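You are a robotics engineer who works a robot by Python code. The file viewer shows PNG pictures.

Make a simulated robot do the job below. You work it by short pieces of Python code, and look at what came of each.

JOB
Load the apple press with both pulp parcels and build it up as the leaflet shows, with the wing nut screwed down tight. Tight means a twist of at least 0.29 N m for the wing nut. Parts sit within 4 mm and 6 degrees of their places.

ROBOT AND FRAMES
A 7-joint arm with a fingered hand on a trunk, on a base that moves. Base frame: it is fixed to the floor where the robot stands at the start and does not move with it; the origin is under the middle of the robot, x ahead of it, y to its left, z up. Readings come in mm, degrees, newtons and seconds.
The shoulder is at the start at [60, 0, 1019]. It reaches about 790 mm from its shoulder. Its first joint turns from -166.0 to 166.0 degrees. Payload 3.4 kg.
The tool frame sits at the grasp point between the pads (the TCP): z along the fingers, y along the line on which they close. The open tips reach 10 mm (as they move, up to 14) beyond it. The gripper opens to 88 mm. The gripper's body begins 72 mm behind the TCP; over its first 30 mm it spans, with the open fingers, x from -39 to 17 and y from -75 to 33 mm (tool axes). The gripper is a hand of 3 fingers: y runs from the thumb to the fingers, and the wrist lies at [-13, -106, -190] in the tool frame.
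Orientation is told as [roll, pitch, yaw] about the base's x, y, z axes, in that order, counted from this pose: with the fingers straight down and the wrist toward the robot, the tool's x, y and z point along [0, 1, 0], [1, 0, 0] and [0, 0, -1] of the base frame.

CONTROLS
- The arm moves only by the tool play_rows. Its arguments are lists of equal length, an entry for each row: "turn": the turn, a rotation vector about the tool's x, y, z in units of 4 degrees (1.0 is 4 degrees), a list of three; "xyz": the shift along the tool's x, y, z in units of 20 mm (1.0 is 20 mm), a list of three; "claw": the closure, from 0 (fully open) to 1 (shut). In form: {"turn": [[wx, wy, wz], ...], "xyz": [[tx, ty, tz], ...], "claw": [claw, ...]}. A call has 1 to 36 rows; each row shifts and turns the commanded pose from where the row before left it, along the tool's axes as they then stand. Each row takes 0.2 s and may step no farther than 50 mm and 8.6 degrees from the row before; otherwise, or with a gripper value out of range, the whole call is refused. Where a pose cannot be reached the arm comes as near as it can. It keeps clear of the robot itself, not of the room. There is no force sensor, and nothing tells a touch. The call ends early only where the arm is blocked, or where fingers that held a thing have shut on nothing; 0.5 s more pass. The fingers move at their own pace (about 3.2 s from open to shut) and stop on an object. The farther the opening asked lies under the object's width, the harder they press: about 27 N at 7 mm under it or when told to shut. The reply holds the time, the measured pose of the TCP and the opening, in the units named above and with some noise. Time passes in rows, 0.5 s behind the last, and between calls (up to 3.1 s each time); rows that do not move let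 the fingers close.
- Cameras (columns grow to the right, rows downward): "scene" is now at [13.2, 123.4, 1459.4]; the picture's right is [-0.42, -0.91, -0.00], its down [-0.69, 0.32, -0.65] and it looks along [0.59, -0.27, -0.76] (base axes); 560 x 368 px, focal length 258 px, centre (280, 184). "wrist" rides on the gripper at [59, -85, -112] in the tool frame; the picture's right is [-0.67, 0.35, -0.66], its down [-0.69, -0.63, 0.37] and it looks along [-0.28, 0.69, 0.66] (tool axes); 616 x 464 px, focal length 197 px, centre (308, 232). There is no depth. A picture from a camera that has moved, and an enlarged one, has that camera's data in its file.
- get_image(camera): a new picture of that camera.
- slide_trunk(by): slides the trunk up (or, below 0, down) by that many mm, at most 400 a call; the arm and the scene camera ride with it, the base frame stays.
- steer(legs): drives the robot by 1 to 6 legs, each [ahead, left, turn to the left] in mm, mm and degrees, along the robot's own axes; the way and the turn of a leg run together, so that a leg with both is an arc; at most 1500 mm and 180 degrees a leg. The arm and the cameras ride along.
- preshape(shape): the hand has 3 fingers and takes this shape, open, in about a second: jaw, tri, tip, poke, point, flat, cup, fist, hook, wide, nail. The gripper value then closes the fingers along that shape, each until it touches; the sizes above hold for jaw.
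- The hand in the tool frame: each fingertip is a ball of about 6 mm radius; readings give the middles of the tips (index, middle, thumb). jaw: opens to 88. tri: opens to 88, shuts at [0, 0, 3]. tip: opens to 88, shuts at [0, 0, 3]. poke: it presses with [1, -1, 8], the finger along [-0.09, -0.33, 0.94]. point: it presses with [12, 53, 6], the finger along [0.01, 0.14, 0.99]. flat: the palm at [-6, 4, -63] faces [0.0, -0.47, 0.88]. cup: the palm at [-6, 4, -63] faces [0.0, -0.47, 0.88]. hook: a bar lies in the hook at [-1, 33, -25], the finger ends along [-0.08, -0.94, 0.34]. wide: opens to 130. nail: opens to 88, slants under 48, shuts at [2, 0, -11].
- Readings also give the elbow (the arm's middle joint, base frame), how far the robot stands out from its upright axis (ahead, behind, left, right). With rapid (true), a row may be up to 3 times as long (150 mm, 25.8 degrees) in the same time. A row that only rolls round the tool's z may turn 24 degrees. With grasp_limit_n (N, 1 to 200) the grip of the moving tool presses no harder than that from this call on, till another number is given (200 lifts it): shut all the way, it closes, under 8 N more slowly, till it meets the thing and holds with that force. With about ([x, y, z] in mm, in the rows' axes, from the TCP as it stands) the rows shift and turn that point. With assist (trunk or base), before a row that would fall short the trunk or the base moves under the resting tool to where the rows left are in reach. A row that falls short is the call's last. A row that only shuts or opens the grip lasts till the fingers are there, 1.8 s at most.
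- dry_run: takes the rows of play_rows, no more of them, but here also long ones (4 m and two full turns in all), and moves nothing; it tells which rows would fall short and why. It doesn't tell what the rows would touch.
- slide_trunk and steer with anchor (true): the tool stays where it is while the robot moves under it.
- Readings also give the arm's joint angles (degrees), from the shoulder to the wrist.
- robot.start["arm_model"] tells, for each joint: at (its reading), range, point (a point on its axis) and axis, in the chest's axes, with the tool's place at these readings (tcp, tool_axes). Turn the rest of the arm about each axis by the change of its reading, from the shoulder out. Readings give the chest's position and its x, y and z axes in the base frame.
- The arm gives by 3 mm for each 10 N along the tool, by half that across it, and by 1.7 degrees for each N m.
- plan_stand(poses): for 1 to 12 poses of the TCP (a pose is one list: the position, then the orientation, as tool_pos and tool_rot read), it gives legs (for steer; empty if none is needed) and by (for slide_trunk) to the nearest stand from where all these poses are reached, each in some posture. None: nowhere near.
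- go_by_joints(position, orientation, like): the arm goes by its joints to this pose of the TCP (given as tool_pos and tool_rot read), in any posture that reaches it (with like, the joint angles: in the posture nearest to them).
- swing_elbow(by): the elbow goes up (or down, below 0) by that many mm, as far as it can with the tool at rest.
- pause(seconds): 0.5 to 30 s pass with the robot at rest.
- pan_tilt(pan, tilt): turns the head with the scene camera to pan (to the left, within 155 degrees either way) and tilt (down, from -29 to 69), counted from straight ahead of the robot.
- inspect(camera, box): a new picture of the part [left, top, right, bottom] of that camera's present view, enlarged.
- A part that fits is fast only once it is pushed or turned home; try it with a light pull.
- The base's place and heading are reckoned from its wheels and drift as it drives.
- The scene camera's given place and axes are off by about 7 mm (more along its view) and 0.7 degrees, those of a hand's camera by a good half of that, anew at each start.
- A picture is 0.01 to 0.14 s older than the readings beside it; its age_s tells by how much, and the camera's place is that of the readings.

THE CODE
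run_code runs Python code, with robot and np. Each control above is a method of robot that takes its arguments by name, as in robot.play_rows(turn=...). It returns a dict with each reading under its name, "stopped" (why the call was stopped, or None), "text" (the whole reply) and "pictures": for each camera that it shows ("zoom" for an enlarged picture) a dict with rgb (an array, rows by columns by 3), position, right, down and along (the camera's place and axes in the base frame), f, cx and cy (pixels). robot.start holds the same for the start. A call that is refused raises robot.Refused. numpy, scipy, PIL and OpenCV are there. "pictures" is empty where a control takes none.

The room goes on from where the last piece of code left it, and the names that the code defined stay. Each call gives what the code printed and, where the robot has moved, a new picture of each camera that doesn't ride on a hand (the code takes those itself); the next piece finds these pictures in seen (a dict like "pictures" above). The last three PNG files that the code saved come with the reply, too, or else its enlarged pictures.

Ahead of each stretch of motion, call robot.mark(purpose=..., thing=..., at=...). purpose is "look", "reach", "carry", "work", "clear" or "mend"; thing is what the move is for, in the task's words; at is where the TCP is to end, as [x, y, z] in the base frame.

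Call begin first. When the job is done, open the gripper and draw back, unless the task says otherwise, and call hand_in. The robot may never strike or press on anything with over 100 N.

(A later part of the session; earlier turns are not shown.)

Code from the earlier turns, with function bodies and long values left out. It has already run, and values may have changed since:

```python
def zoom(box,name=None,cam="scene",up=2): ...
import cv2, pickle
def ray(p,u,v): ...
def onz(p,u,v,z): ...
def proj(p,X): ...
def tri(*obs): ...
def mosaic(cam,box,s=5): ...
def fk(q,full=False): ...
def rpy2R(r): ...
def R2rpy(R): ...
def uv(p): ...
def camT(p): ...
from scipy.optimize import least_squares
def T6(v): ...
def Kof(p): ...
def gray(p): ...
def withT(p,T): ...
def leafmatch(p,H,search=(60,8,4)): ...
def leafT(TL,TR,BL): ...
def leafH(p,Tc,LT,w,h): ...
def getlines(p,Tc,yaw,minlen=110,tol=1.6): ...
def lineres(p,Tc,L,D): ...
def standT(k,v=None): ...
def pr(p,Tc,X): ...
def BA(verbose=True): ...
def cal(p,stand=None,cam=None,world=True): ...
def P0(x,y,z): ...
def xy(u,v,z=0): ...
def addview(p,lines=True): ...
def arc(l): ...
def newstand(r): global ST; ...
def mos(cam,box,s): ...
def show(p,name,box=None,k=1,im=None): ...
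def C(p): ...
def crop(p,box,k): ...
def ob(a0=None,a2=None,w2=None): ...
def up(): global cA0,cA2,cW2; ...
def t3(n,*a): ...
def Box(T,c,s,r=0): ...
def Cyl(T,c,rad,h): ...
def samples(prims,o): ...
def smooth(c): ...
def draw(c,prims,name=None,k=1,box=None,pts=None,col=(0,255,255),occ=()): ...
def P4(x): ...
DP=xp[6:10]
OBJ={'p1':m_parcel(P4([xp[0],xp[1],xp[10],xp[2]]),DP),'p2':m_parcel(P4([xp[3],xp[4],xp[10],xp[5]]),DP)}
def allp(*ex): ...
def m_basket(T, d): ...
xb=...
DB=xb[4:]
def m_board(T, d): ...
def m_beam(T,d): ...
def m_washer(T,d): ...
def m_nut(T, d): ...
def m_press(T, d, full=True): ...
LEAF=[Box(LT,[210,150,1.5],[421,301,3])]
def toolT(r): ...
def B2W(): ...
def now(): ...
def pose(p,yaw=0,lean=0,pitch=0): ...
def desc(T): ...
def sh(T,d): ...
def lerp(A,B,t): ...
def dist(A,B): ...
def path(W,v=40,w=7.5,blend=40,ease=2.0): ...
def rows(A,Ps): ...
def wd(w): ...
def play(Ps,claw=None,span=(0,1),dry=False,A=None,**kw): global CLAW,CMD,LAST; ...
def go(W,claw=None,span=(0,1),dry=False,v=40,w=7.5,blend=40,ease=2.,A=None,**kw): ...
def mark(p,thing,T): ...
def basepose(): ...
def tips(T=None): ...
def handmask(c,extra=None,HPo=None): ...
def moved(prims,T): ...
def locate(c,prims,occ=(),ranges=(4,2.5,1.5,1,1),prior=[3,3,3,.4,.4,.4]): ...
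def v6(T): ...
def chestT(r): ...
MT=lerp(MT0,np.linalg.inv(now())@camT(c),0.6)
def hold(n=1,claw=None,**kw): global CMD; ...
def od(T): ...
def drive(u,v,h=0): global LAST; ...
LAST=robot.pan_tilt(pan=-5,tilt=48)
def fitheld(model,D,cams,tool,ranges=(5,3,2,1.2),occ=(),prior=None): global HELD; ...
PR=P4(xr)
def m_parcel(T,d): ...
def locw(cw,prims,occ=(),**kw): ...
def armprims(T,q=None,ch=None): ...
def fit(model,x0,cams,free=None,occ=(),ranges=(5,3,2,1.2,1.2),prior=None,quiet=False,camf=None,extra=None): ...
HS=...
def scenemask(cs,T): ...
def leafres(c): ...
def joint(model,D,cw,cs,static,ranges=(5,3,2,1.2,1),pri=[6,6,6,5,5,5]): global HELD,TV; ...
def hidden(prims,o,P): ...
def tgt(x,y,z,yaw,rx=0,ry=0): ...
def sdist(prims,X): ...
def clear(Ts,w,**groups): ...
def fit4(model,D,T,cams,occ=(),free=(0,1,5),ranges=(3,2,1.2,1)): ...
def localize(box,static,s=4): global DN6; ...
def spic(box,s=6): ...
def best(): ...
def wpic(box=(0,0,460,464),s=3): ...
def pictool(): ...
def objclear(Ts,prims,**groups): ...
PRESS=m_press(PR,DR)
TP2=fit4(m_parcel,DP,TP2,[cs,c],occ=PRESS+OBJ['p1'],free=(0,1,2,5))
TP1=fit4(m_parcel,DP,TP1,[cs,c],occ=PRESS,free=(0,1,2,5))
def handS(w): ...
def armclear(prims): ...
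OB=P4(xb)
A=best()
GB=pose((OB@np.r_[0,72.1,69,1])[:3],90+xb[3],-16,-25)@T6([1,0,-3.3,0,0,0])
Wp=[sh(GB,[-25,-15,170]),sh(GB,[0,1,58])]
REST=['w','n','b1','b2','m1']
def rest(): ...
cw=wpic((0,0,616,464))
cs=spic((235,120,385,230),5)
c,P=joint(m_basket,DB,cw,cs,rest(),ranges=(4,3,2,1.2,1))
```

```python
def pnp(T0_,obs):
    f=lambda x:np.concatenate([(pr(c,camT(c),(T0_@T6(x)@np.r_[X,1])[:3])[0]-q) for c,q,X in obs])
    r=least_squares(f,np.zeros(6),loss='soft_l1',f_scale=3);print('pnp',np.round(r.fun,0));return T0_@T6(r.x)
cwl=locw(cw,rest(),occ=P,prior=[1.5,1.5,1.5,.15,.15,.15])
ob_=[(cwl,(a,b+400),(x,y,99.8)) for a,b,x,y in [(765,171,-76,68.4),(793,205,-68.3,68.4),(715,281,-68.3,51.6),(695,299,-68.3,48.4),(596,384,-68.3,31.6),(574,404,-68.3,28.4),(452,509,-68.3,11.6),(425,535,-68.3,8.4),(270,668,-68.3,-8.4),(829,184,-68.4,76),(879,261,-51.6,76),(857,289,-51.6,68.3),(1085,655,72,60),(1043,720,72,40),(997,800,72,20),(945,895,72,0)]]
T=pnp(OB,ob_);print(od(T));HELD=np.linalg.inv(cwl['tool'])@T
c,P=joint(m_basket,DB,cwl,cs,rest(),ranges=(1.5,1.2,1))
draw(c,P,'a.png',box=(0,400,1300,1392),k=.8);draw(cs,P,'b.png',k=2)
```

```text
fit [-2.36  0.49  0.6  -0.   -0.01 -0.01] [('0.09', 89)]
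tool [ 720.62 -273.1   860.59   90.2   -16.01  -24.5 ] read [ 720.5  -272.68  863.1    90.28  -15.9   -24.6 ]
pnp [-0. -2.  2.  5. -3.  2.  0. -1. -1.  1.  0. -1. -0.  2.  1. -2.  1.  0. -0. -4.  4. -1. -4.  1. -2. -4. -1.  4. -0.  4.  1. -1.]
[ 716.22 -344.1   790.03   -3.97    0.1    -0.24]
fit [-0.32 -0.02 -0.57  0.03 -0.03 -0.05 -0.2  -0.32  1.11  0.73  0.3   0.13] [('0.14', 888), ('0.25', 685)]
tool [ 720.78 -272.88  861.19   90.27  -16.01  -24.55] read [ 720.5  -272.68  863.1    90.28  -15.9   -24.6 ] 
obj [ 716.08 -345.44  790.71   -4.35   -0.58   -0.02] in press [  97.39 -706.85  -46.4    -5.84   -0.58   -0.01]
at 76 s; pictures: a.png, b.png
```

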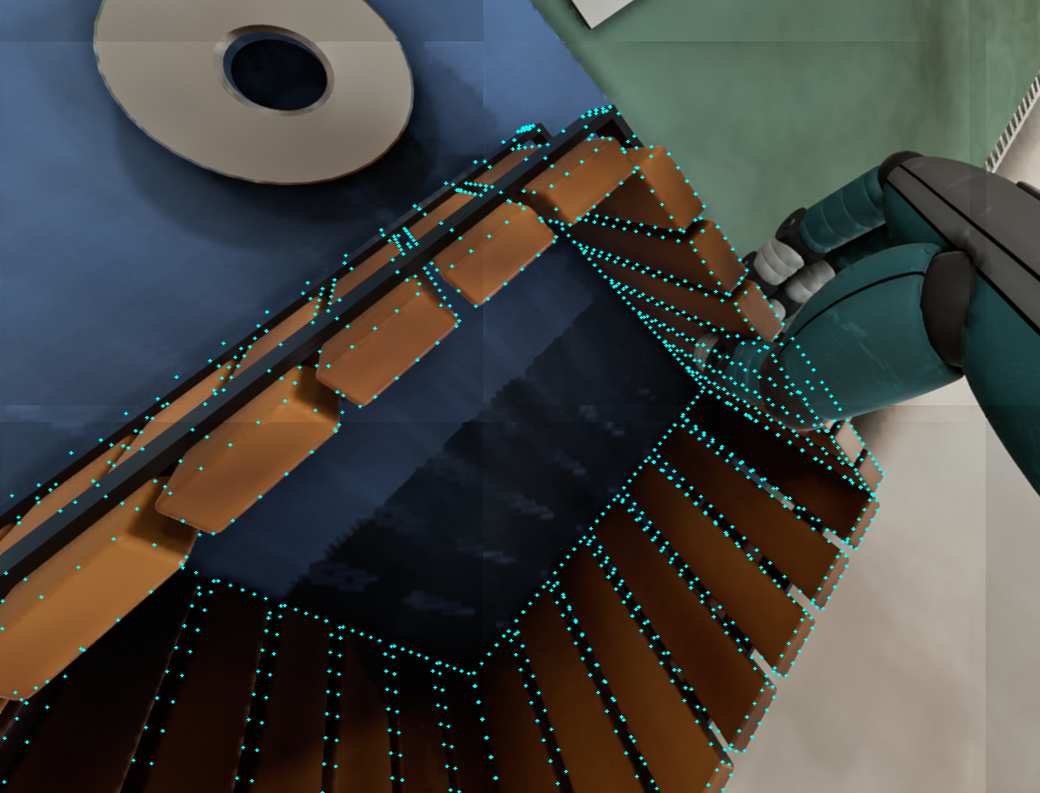

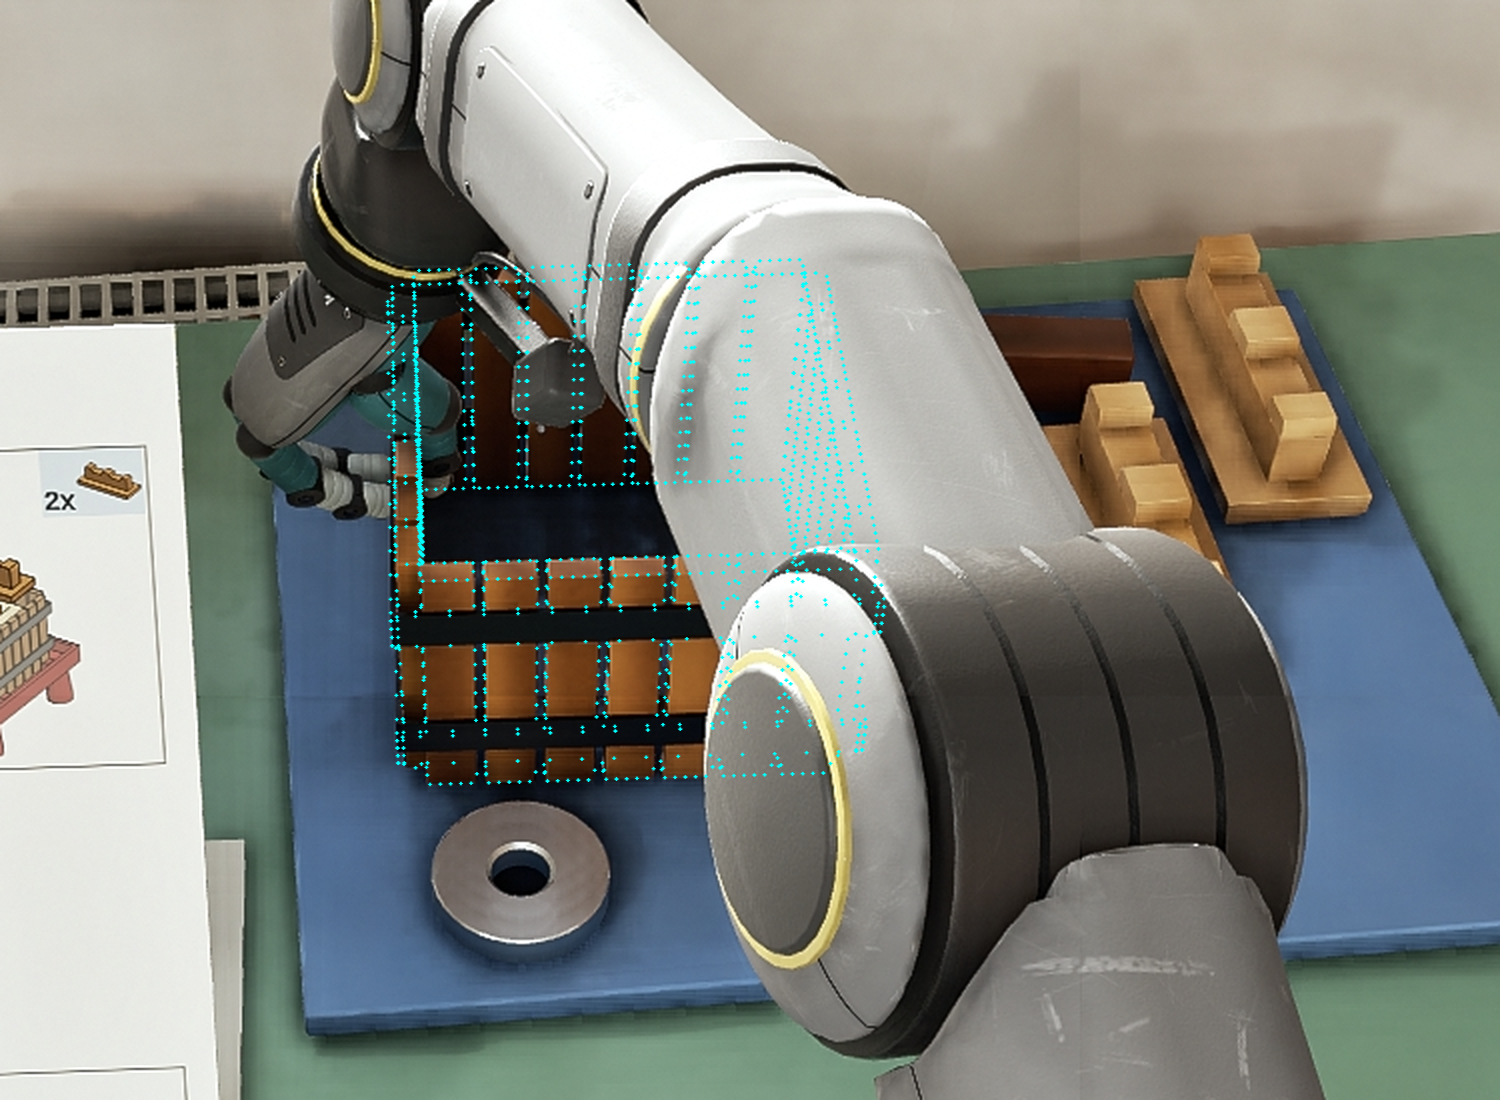

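```python
def track(c0,c1,prims0):
    """update HELD from optical flow between two wrist pictures of the same box"""
    global HELD
    Tc=camT(c0);X=np.concatenate([(np.array([[i,j,1] for i in(-1,1) for j in(-1,1)])*p[2])@p[1][:3,:3].T+p[1][:3,3] for p in prims0 if p[0]=='b'])
    q=pr(c0,Tc,X);H,W=c0['rgb'].shape[:2];v=~hidden(prims0,Tc[:3,3],X)&(q>15).all(1)&(q[:,0]<W-15)&(q[:,1]<H-15)&((X-Tc[:3,3])@Tc[:3,2]>10)
    v[v]&=~c0['mask'][q[v,1].astype(int),q[v,0].astype(int)];X=X[v];q=q[v]
    def pre(c):
        g=np.log(c['rgb'][...,0].astype(np.float32)+12);g=cv2.GaussianBlur(g,(0,0),1.2)-cv2.GaussianBlur(g,(0,0),40);return np.uint8(np.clip(128+g*90,0,255))
    q1,st,err=cv2.calcOpticalFlowPyrLK(pre(c0),pre(c1),np.float32(q-.5),None,winSize=(41,41),maxLevel=4);ok=st.ravel()>0
    Xc=(X-Tc[:3,3])@Tc[:3,:3]
    r,rv,tv,inl=cv2.solvePnPRansac(Xc[ok],q1[ok].astype(float),Kof(c1),None,np.zeros(3),np.zeros(3),True,500,5.)
    E=T6([*tv.ravel(),*np.degrees(rv.ravel())]);D=MT@E@np.linalg.inv(MT);print('track',len(inl),'of',ok.sum(),v6(D));HELD=D@HELD
cprev,Pprev=c,P
mark('carry','basket',tgt(0,0,0,0))
go([sh(TV,[0,0,25])],A=TV,v=7)
print(LAST['fingertips'])
cw=wpic((0,0,616,464));cs=spic((235,120,385,230),5)
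track(cprev,cw,Pprev)
c,P=joint(m_basket,DB,cw,cs,rest(),ranges=(2,1.5,1.2,1))
draw(c,P,'a.png',box=(0,400,1300,1392),k=.8);draw(cs,P,'b.png',k=1.5)
```

```text
6 rows t 78.7 at [ 719.47 -273.47  887.     90.21  -15.67  -24.99] err [-1.31 -0.6   0.81] 0.57 w 10.2 q [-4.6, 60.6, 12.5, 39.6, -1.3, 62.9, -82.6]
[[5.8, 10.9, 2.7], [-9.2, 9.1, 0.8], [0.6, -7.8, 1.6]]
track 36 of 58 [ 1.26 -0.08  0.58  2.86  6.22  3.49]
fit [-0.41  0.09  2.    0.16  0.01 -0.17 -0.3  -0.12 -0.27  0.14  0.03  0.01] [('0.14', 916), ('0.26', 634)]
tool [ 721.03 -272.88  885.74   90.31  -15.76  -25.03] read [ 719.47 -273.47  887.     90.21  -15.67  -24.99] 
obj [ 701.82 -346.6   817.97  -10.92   -2.1     4.58] in press [  83.1  -707.64  -19.13  -12.4    -1.98    4.64]
at 79 s; pictures: scene, a.png, b.png
```

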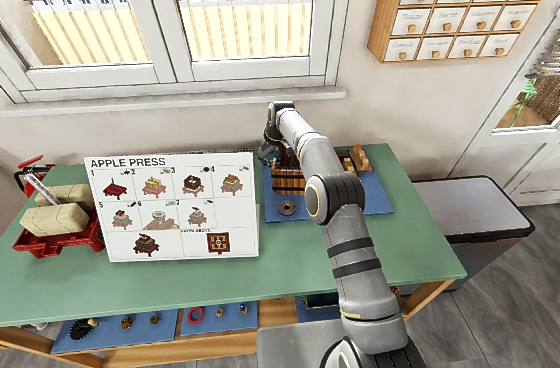

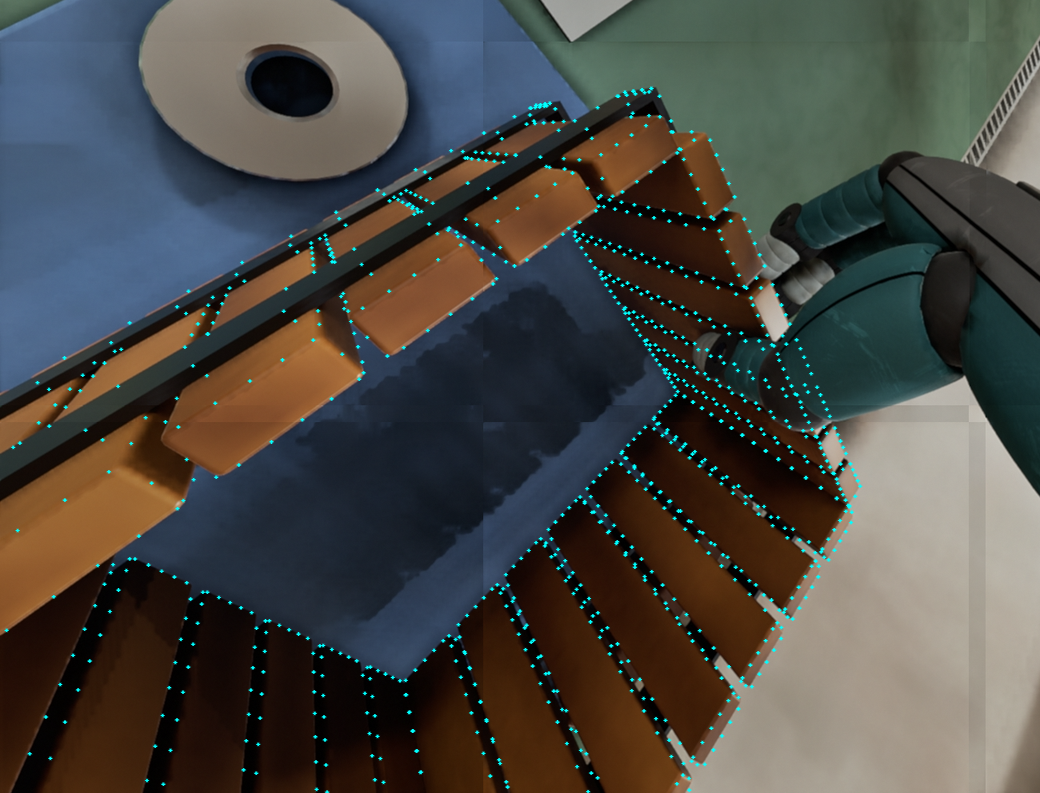

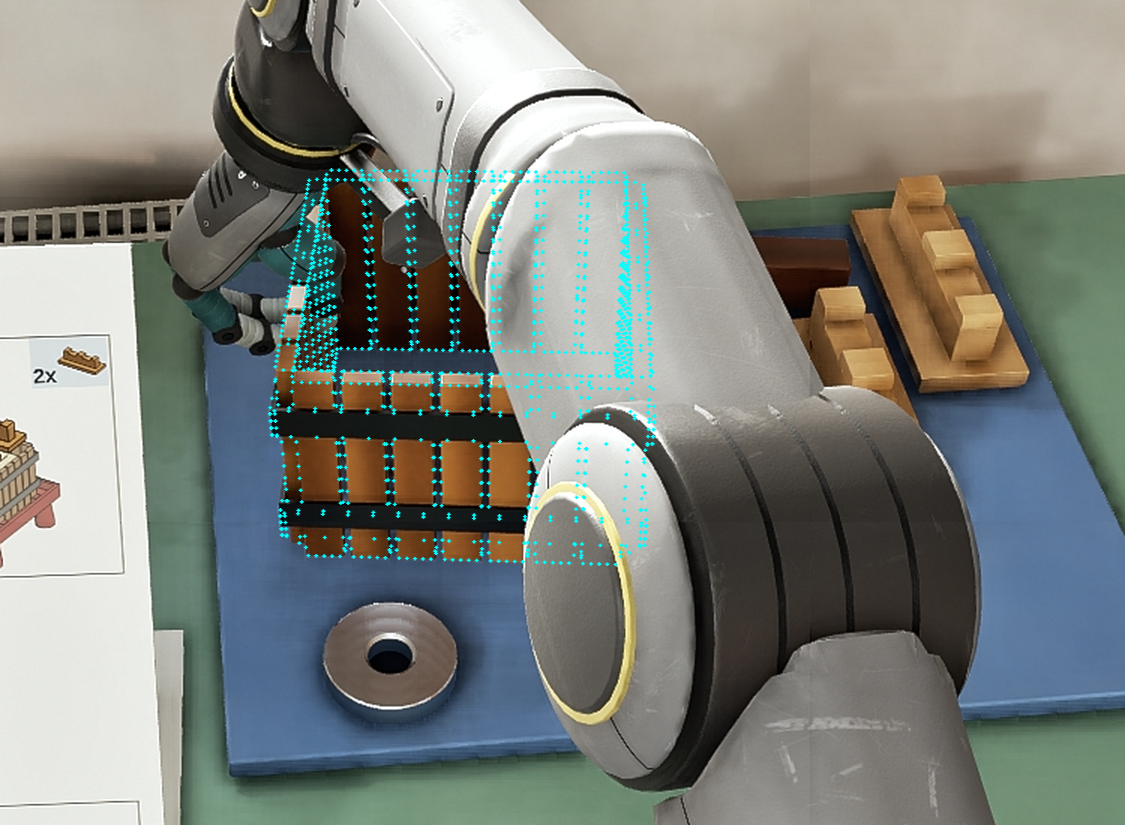

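```python
def basket_look(static,box,s=5):
    global cprev,Pprev,cw,cs,c,P
    cprev,Pprev=c,P
    cw=wpic((0,0,616,464));cs=spic(box,s);track(cprev,cw,Pprev)
    c,P=joint(m_basket,DB,cw,cs,static,ranges=(3,2,1.5,1.2,1))
basket_look(rest(),(235,120,385,230))
print(desc(tgt(0,0,0,0)),tgt(0,0,0,0)@np.r_[-13,-106,-190,1]);show(cs,'a.png',k=.5)
```

```text
track 55 of 55 [-0.    0.    0.    0.01  0.   -0.01]
fit [-0.42  0.09  1.99  0.15  0.01 -0.17  0.   -0.    0.   -0.01 -0.    0.01] [('0.15', 917), ('0.27', 634)]
tool [ 721.04 -272.88  885.75   90.31  -15.76  -25.02] read [ 719.47 -273.47  887.     90.21  -15.67  -24.99] 
obj [ 701.83 -346.58  817.97  -10.91   -2.09    4.58] in press [  83.11 -707.63  -19.14  -12.39   -1.97    4.63]
[598.59 431.08 908.85 101.94 -20.34 -22.82] [ 541.95  394.55 1116.13    1.  ]
at 79 s; pictures: a.png
```

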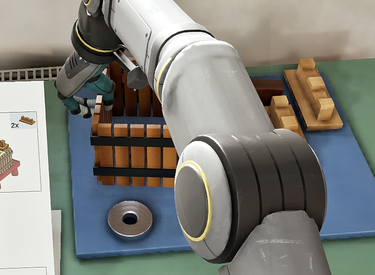

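```python
def wt(u,v,z,yaw): return P4([u,v,z,yaw])@np.linalg.inv(HELD)
Wp=[wt(680,-385,960,-5),wt(530,-395,1078,1.5)]
Ps=path([TV]+Wp,v=8,blend=70);clear(Ps,9,leaf=LEAF);objclear(Ps,[Box(HELD,[0,0,50],[156,156,100])],leaf=LEAF)
r=go(Wp,A=TV,v=26,blend=70,ease=4,dry=True)
if 'every row' in r['text']:
    go(Wp,A=TV,v=26,blend=70,ease=4);print(LAST['fingertips'])
    basket_look(rest(),(200,60,385,230),4)
    draw(c,P,'a.png',k=.6)
```

```text
clear leaf 73.9 row 18 (10, 22, -67)
  obj clear leaf 87.5 row 15 of 46
18 rows: every row is in reach
fingertips at the last pose, as now bent (base frame): [[424.0, -439.0, 1142.0], [437.0, -441.0, 1150.0], [424.0, -456.0, 1152.0]]
18 rows t 83.6 at [ 526.34 -320.78 1151.    101.35  -20.55  -22.61] err [-1.78  1.79  1.25] 0.61 w 9.5 q [15.5, 1.9, 19.1, 79.9, 16.7, 80.3, -100.8]
[[5.1, 10.5, 3.1], [-9.0, 9.4, 2.2], [0.6, -7.8, 1.6]]
track 36 of 55 [ 0.03  0.18  0.56 -0.24  1.76  1.75]
leaflet pts 82 0.14
fit [-1.55 -0.75  0.94 -0.    0.1  -0.11 -0.38 -0.3  -0.51  0.13 -0.43  0.07] [('0.24', 1432), ('0.34', 828)]
tool [ 526.75 -322.48 1150.09  101.23  -20.58  -22.59] read [ 526.34 -320.78 1151.    101.35  -20.55  -22.61] 
obj [ 525.01 -393.68 1077.2    -1.16    1.02    0.47] in press [ -94.87 -750.13  240.1    -2.64    1.03    0.45]
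at 84 s; pictures: scene, a.png
```

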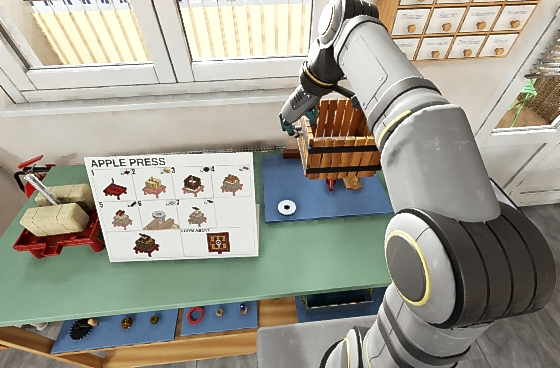

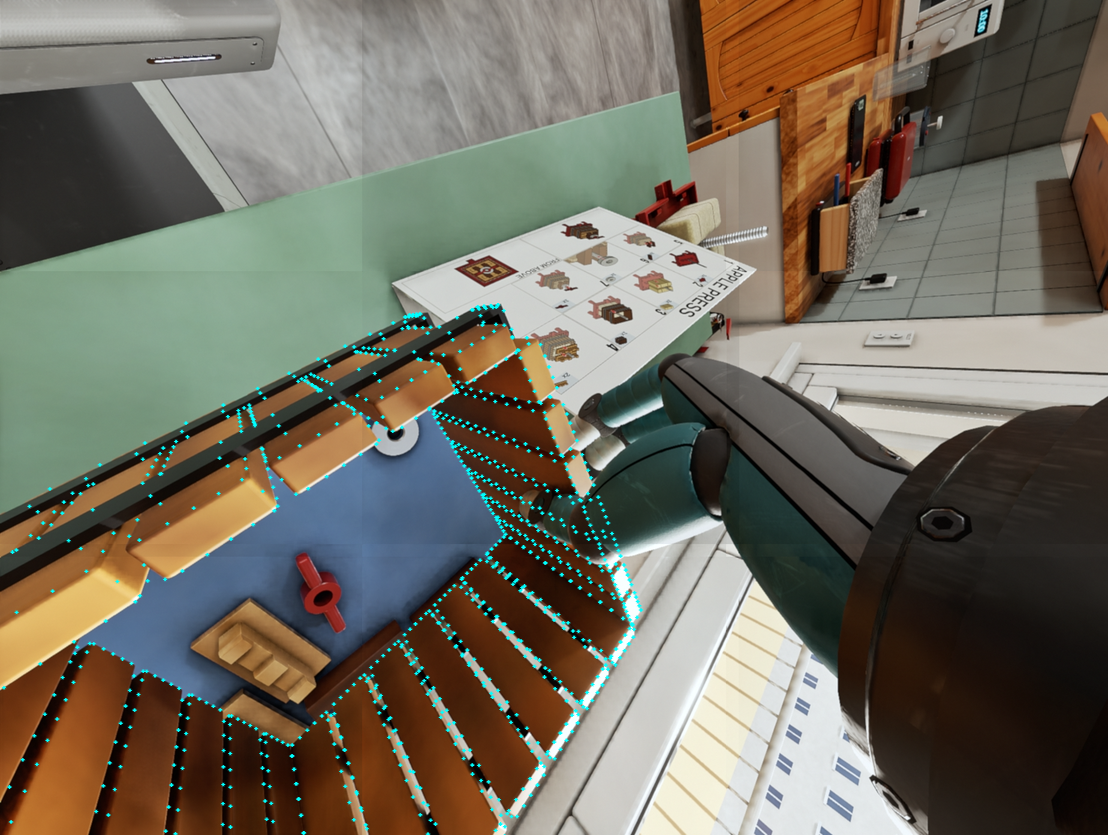

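```python
drive(62,350,-0.3)
def built(*ex): return PRESS+[q for k in DONE if k not in ex for q in OBJ[k]]
DONE=['p1','p2']
c_,P_=c,P
cs=localize((235,125,520,250),built())
basket_look(built(),(245,80,385,245))
print(LAST['fingertips']);draw(c,P+built(),'a.png',box=(0,400,1300,1392),k=.8);draw(cs,P+built(),'b.png',k=1.2)
```

```text
leg [ -3.46 728.49  -0.03] None t 87.8 [ 56.59 362.55  -0.37] [480.0, 273.0, 261.0, 262.0] w 9.6
leaflet pts 22 0.08
fit [ 0.06 -0.55  0.01  0.    0.09  0.1  -0.   -0.01  0.01] [('0.39', 843)]
stand [ 2.58 -4.76  0.2   0.    0.03  0.04  0.01 -0.    0.  ] [ 60.34 358.63  -0.17]
track 43 of 54 [-0.32 -0.14 -0.07 -0.39 -0.11 -1.95]
fit [-0.53 -1.47  0.29  0.18  0.04 -0.11 -0.01 -0.05  0.2   0.27 -0.01 -0.16] [('0.19', 1329), ('0.24', 1323)]
tool [ 525.29  412.85 1150.73  101.87  -20.5   -22.57] read [ 526.34  413.54 1150.3   101.84  -20.55  -22.61] 
obj [ 526.3   340.58 1078.81    1.39    0.28    1.15] in press [-74.58 -16.15 241.7   -0.09   0.31   1.14]
[[5.0, 9.6, 2.4], [-9.0, 9.4, 2.2], [0.6, -8.4, 1.4]]
at 88 s; pictures: scene, a.png, b.png
```

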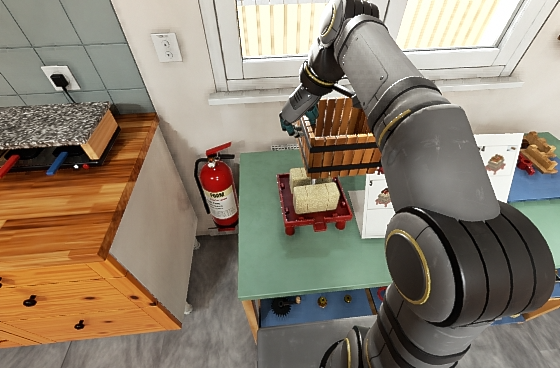

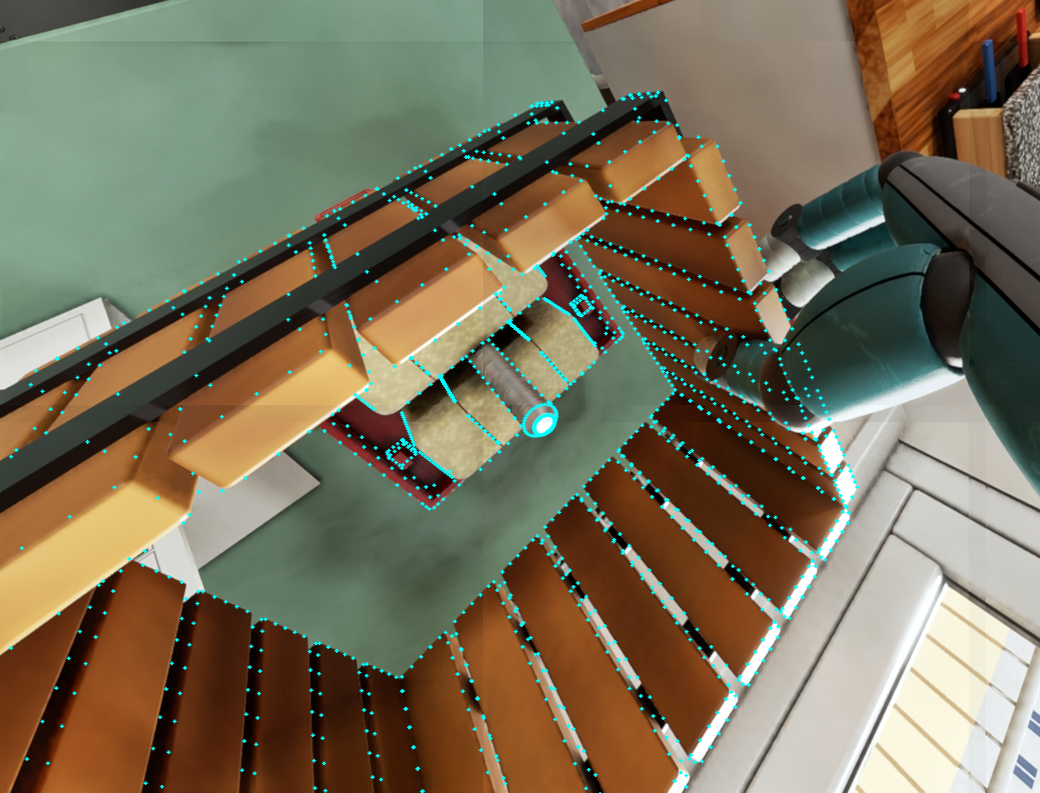

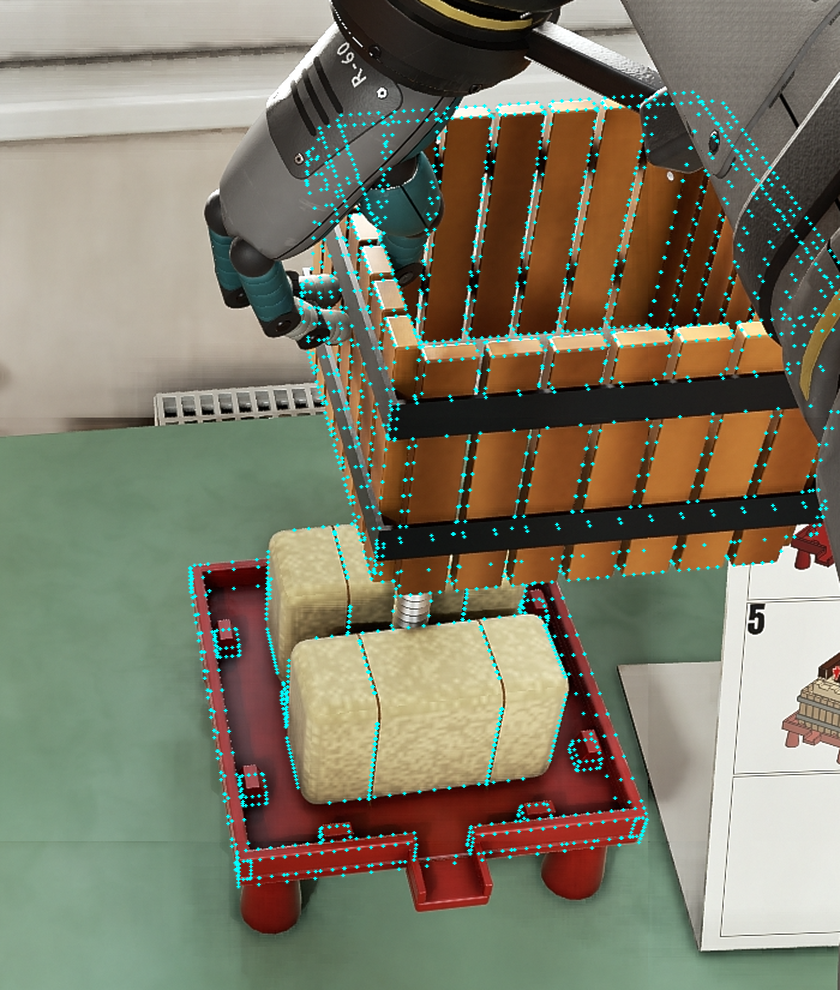

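```python
DB[6]=25.5;TB=TV@HELD
x=fit(lambda x:m_basket(TB@T6(x[:6]),x[6:]),np.r_[np.zeros(6),DB],[c,cs],ranges=(1.5,1.2,1));DB=x[6:];HELD=HELD@T6(x[:6]);P=m_basket(TV@HELD,DB)
Wp=[tgt(-8,-2,215,.3),tgt(0,-.4,86,.3)]
Ps=path([TV]+Wp,v=6,blend=45);clear(Ps+[tgt(0,0,z,0) for z in(60,40,20,0)],9,leaf=LEAF,press=PRESS,par=OBJ['p1'][:1]+OBJ['p2'][:1]);objclear(Ps,m_basket(HELD,DB)[:9],press=PRESS)
r=go(Wp,A=TV,v=20,blend=45,ease=4,dry=True)
if 'every row' in r['text']:
    mark('carry','basket',tgt(0,0,0,0))
    go(Wp,A=TV,v=20,blend=45,ease=4);print(LAST['fingertips'])
    BBOX=(265,120,375,245);basket_look(built(),BBOX,6)
    draw(c,P+built(),'a.png',box=(0,400,1300,1392),k=1);draw(cs,P+built(),'b.png',k=1.5)
```

```text
fit [ -0.12   0.05   0.18   0.04   0.06  -0.02 152.15   7.7   99.62  20.03  16.61 156.44  26.41  78.7   13.9 ] [('0.12', 917), ('0.17', 629)]
  clear leaf 160.0 row 38 (62, -93, -120)
  clear press 31.6 row 38 (-12, -48, -113)
  clear par 2.5 row 38 (0, -10.5, 3)
  obj clear press 53.9 row 17 of 35
14 rows: every row is in reach
fingertips at the last pose, as now bent (base frame): [[684.0, 273.0, 987.0], [696.0, 272.0, 993.0], [684.0, 257.0, 997.0]]
14 rows t 90.9 at [598.05 431.44 994.   102.39 -21.49 -23.3 ] err [ 0.52  0.59 -0.41] 0.24 w 9.6 q [11.9, 17.8, 20.7, 90.1, 12.0, 54.0, -103.8]
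[[5.6, 10.6, 2.3], [-9.0, 9.4, 2.2], [0.6, -8.4, 1.4]]
track 45 of 55 [-0.08 -0.05 -0.11 -0.09 -0.36 -0.74]
fit [-0.5   0.28  0.93  0.01 -0.07  0.12  0.09 -0.03  0.09 -0.06  0.2  -0.04] [('0.16', 1375), ('0.20', 1265)]
tool [598.25 430.9  993.93 102.27 -21.49 -23.14] read [598.05 431.44 994.   102.39 -21.49 -23.3 ] 
obj [601.56 358.04 922.88   2.34  -0.18   0.25] in press [ 1.1  -0.64 85.77  0.86 -0.17  0.25]
at 91 s; pictures: scene, a.png, b.png
```

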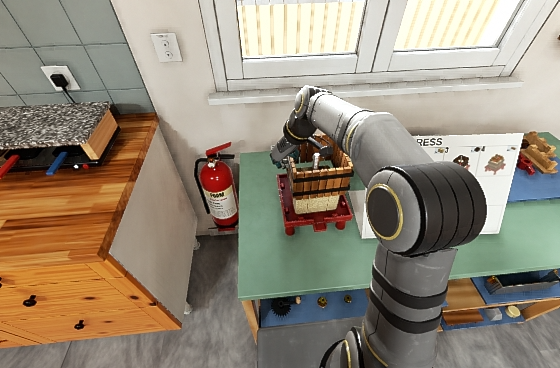

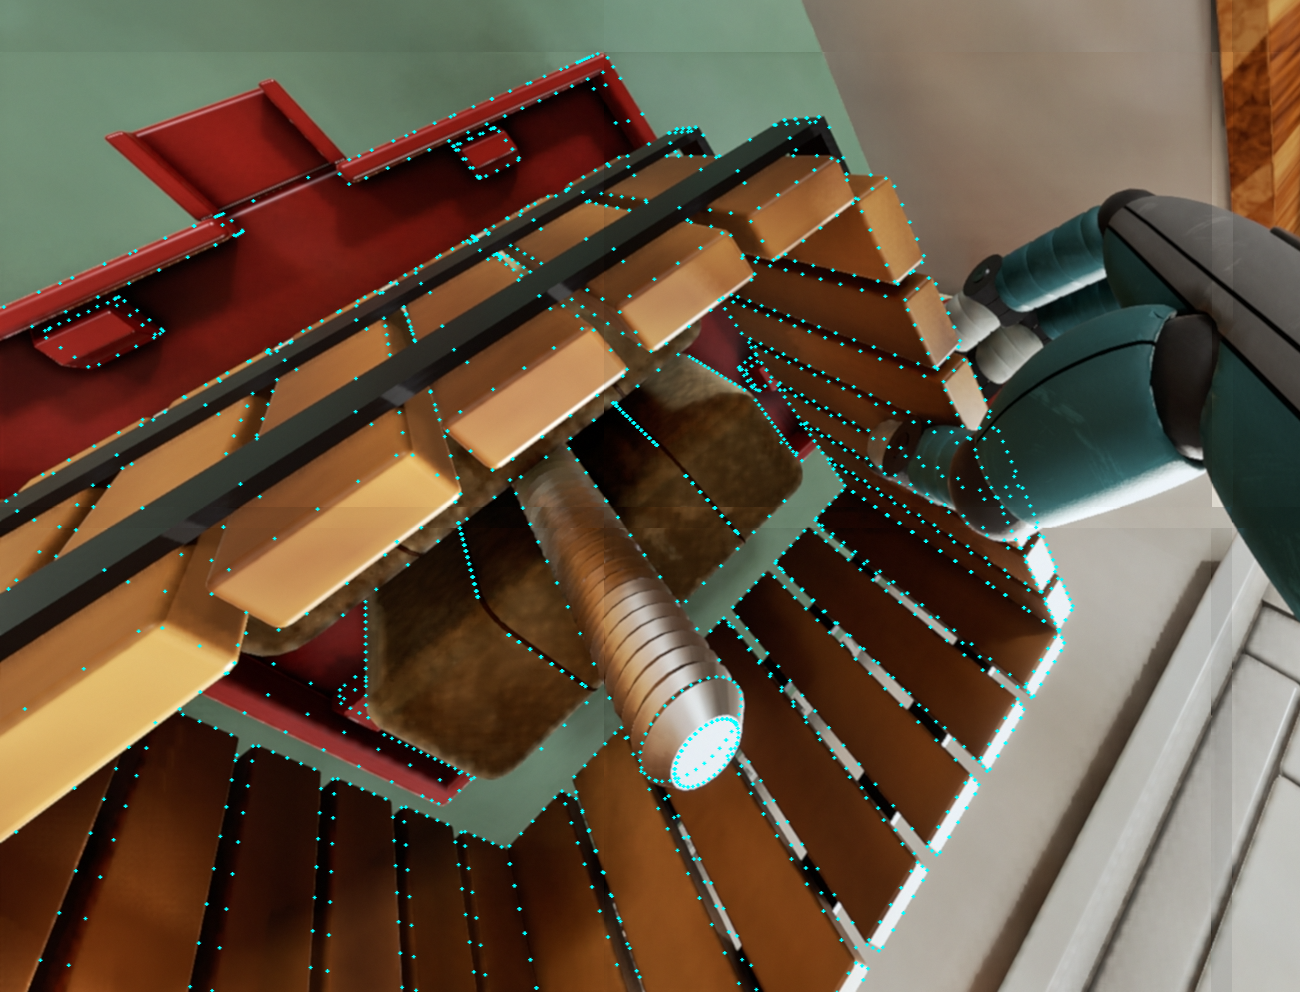

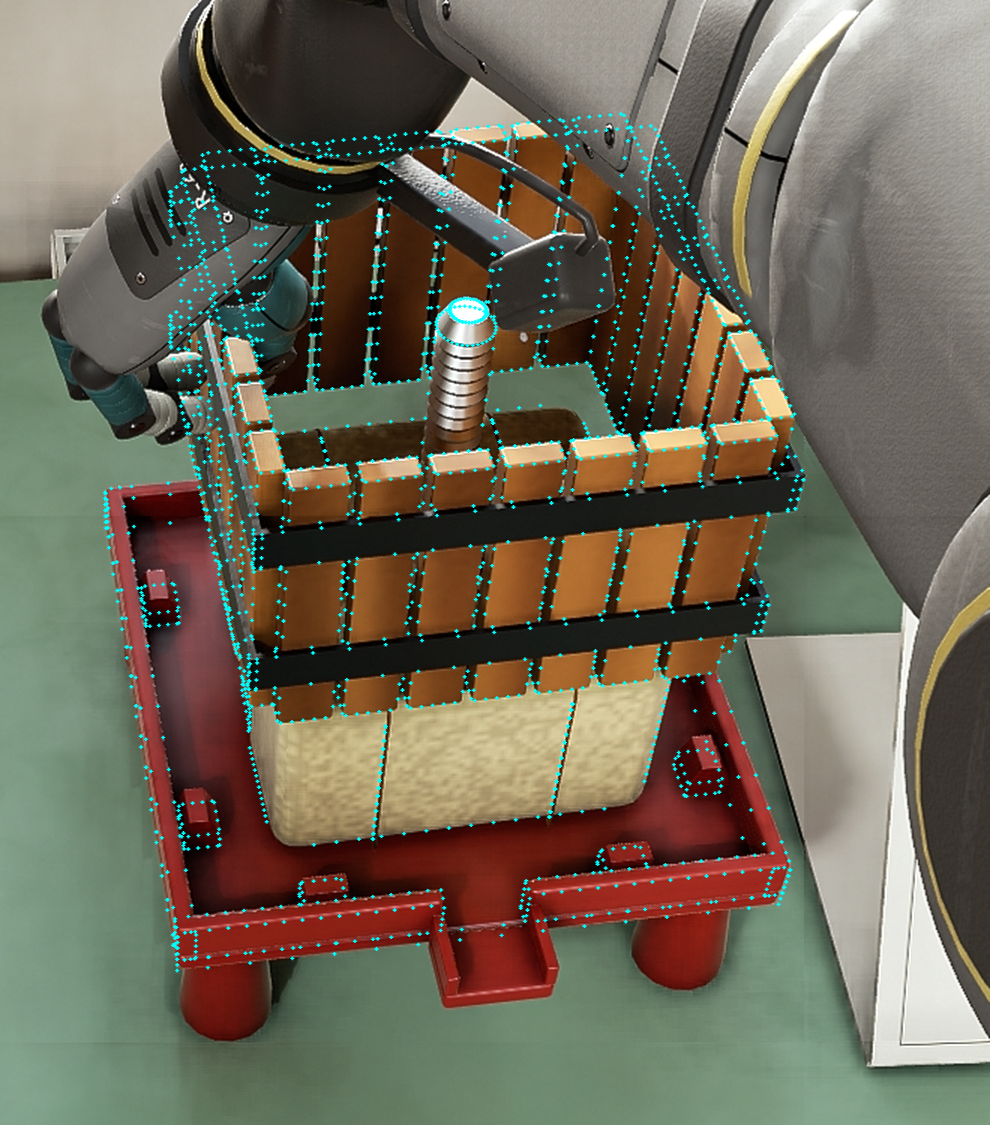

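```python
go([tgt(0,-.4,80,.5),tgt(0,-.4,58,.5)],A=TV,v=[4,6],blend=3,ease=2)
basket_look(built(),BBOX,6);draw(cs,P+built(),'b.png',k=1.1)
```

```text
8 rows t 92.8 at [598.39 431.33 966.9  102.42 -21.87 -23.26] err [1.09 0.41 0.53] 0.53 w 9.7 q [12.3, 18.8, 20.9, 94.1, 12.6, 48.8, -105.5]
track 42 of 55 [-0.21  0.07  0.05 -0.06  0.01  2.24]
fit [-0.42 -0.95  0.63  0.04  0.    0.01  0.08 -0.07 -0.01  0.12  0.07  0.07] [('0.16', 1278), ('0.18', 1081)]
tool [597.4  430.49 966.34 102.25 -21.9  -23.19] read [598.39 431.33 966.9  102.42 -21.87 -23.26] 
obj [599.57 358.73 894.16   0.27   0.76  -0.83] in press [-0.87  0.1  57.06 -1.21  0.74 -0.85]
at 93 s; pictures: scene, b.png
```

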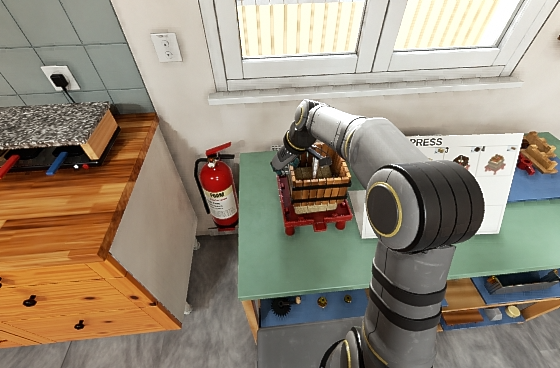

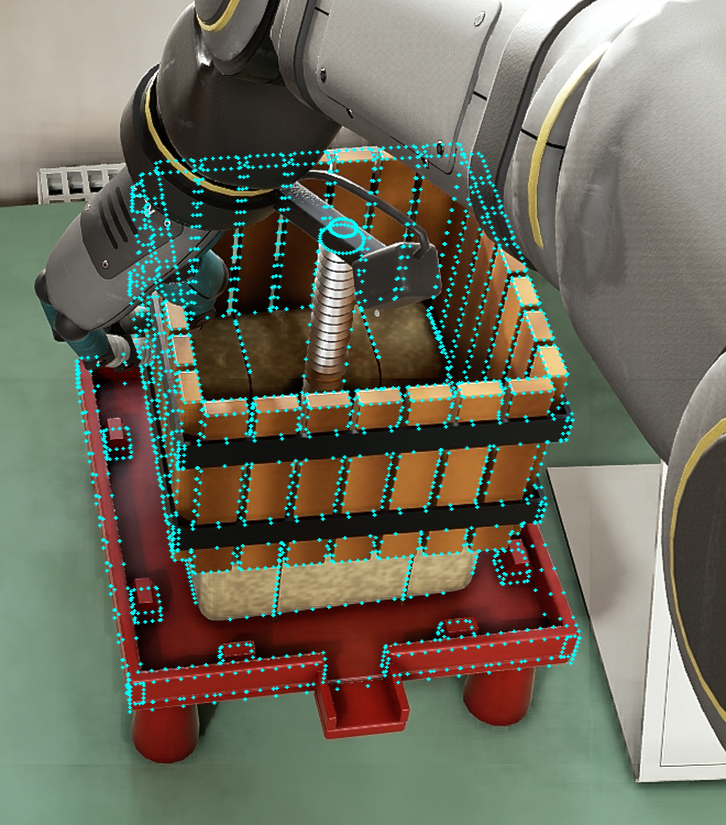

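```python
basket_look(built(),BBOX,6)
go([tgt(0,-.3,45,0),tgt(0,-.3,1.0,0)],A=TV,v=7,blend=6,ease=2)
basket_look(built(),BBOX,6);draw(cs,P+built(),'b.png',k=1.3);draw(c,P+built(),'a.png',box=(0,400,1300,1392),k=.8)
```

```text
track 55 of 55 [ 0.  0. -0.  0.  0. -0.]
fit [-0.41 -0.95  0.62  0.04 -0.    0.02 -0.01 -0.01 -0.01 -0.01 -0.    0.  ] [('0.16', 1275), ('0.19', 1078)]
tool [597.39 430.49 966.35 102.25 -21.9  -23.19] read [598.39 431.33 966.9  102.42 -21.87 -23.26] 
obj [599.57 358.74 894.17   0.27   0.77  -0.83] in press [-0.87  0.11 57.07 -1.21  0.75 -0.85]
11 rows t 95.4 at [597.46 431.7  910.6  103.5  -21.22 -23.8 ] err [-0.33  0.67  1.26] 0.35 w 9.7 q [12.0, 23.9, 21.0, 98.0, 11.5, 41.0, -107.6]
track 45 of 55 [-0.12 -0.15 -0.16  0.26 -0.02 -0.36]
fit [-0.45 -0.04  1.4   0.03 -0.14 -0.03  0.1   0.15  0.18 -0.15  0.19  0.  ] [('0.14', 790), ('0.17', 923)]
tool [597.93 430.99 910.02 103.32 -21.26 -23.71] read [597.46 431.7  910.6  103.5  -21.22 -23.8 ] 
obj [600.52 358.19 838.9    1.36  -0.1   -0.05] in press [ 0.07 -0.47  1.8  -0.12 -0.1  -0.05]
at 95 s; pictures: scene, b.png, a.png
```

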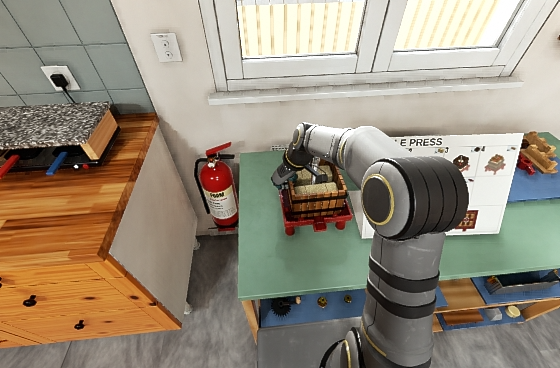

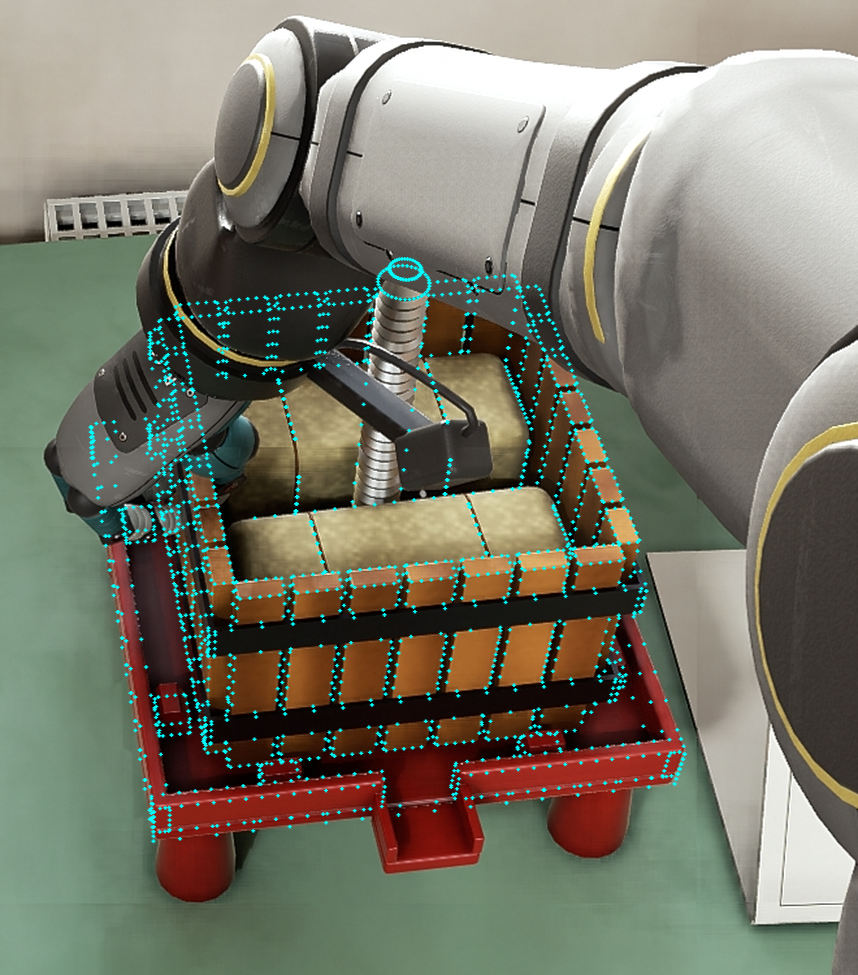

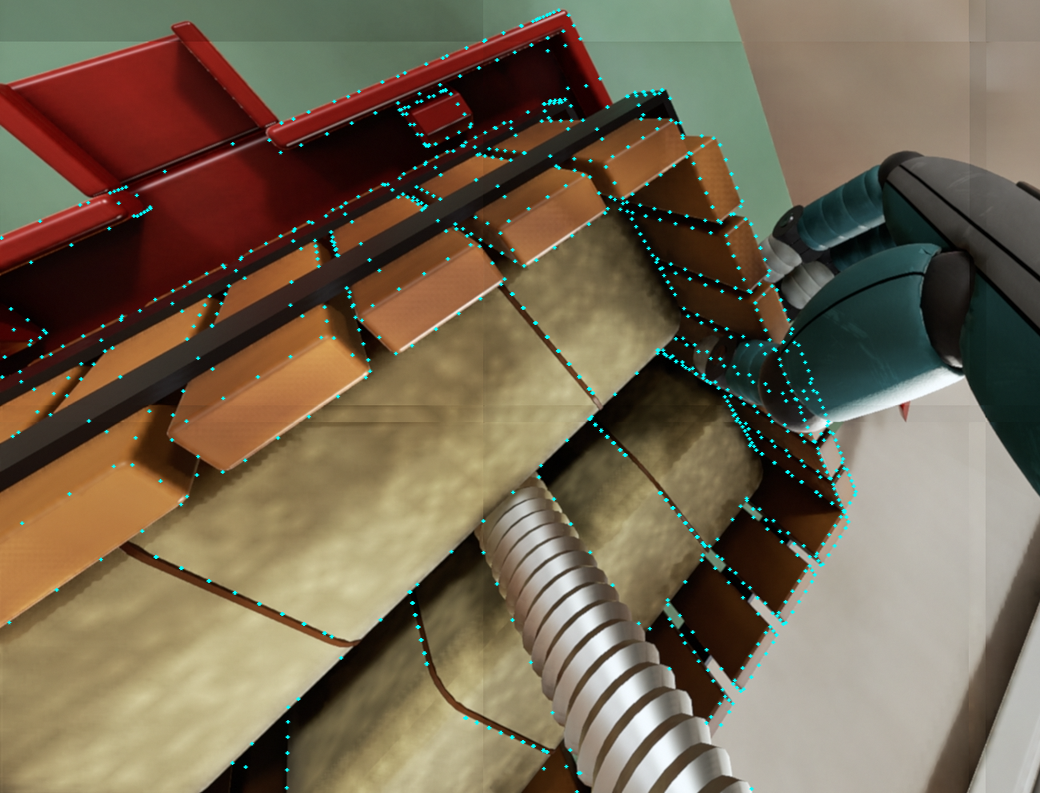

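```python
T1=sh(TV,[0,0,-1]);Tend=pose([530,365,1105],10,5,0)
mark('clear','basket',Tend)
play([T1,T1],[1,wd(30)],A=TV)
Wp=[sh(T1,[0,1,60]),sh(T1,[-15,0,150]),Tend]
clear(path([T1]+Wp,v=5,blend=[10,40]),30,press=PRESS,leaf=LEAF,basket=P,par=OBJ['p1'][:1]+OBJ['p2'][:1])
go(Wp,A=T1,v=[18,36,36],blend=[10,40],claw=wd(38),span=(.5,1),w=8.2)
cs=spic(BBOX);cw=wpic()
TBK=PR@T6([0,-.4,.9,0,0,0]);OBJ['basket']=m_basket(TBK,DB);DONE.append('basket')
c,_=joint(None,None,cw,cs,built())
TBK=fit4(m_basket,DB,TBK,[cs,c],occ=built('basket'),free=range(6),ranges=(2,1.5,1));OBJ['basket']=m_basket(TBK,DB)
TP2=fit4(m_parcel,DP,TP2,[cs,c],occ=built('p2'));OBJ['p2']=m_parcel(TP2,DP)
TP1=fit4(m_parcel,DP,TP1,[cs,c],occ=built('p1'));OBJ['p1']=m_parcel(TP1,DP)
draw(cs,built(),'a.png',k=1.3);draw(c,built(),'b.png',box=(400,600,1100,1200),k=1.4)
```

```text
2 rows t 96.9 at [596.74 431.3  909.   103.5  -21.22 -23.8 ] err [-1.19  0.31 -0.02] 0.17 w 31.8 q [12.0, 24.1, 21.0, 98.2, 11.5, 40.7, -107.7]
  clear press 32.3 row 0 (-12, -48, -113)
  clear leaf 159.6 row 0 (62, -93, -120)
  clear basket 6.0 row 3 (4.5, 21.0, 3.5)
  clear par 2.3 row 0 (0, -21.0, 3)
19 rows t 101.3 at [ 530.78  364.2  1105.4    10.12    5.     -0.1 ] err [ 0.78 -0.8   0.4 ] 0.16 w 37.9 q [20.9, -7.9, 12.1, 102.0, 21.0, 53.1, -24.8]
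leaflet pts 83 0.16
fit [-0.8  -0.11  1.13 -0.18 -0.03 -0.1   0.    0.    0.    0.    0.    0.  ] [('0.31', 1631), ('0.26', 1843)]
tool [ 529.91  364.92 1104.52   10.13    4.93    0.01] read [ 530.78  364.2  1105.4    10.12    5.     -0.1 ] 
obj [ 481.61  403.23 1023.5   -93.51   29.54  -19.55] in press [-117.65   47.63  186.39  -95.11   29.03  -20.33]
fit [-0.08  0.05  0.53 -0.05  0.08 -0.02] [('0.17', 1228), ('0.24', 1016)]
[600.38 358.3  838.53   1.46  -0.05   0.07] in press [-0.08 -0.35  1.43 -0.02 -0.05  0.08]
fit [-0.25  0.61  0.    0.    0.   -1.03] [('0.21', 118), ('0.28', 160)]
[637.87 358.36 838.61  91.67   0.     0.  ] in press [37.4  -1.26  1.51 90.18  0.    0.  ]
fit [ 0.08 -0.29  0.    0.    0.    0.52] [('0.12', 65), ('0.14', 110)]
[562.81 358.   838.01  93.22   0.     0.  ] in press [-37.64   0.32   0.91  91.74   0.     0.  ]
at 101 s; pictures: scene, a.png, b.png
```

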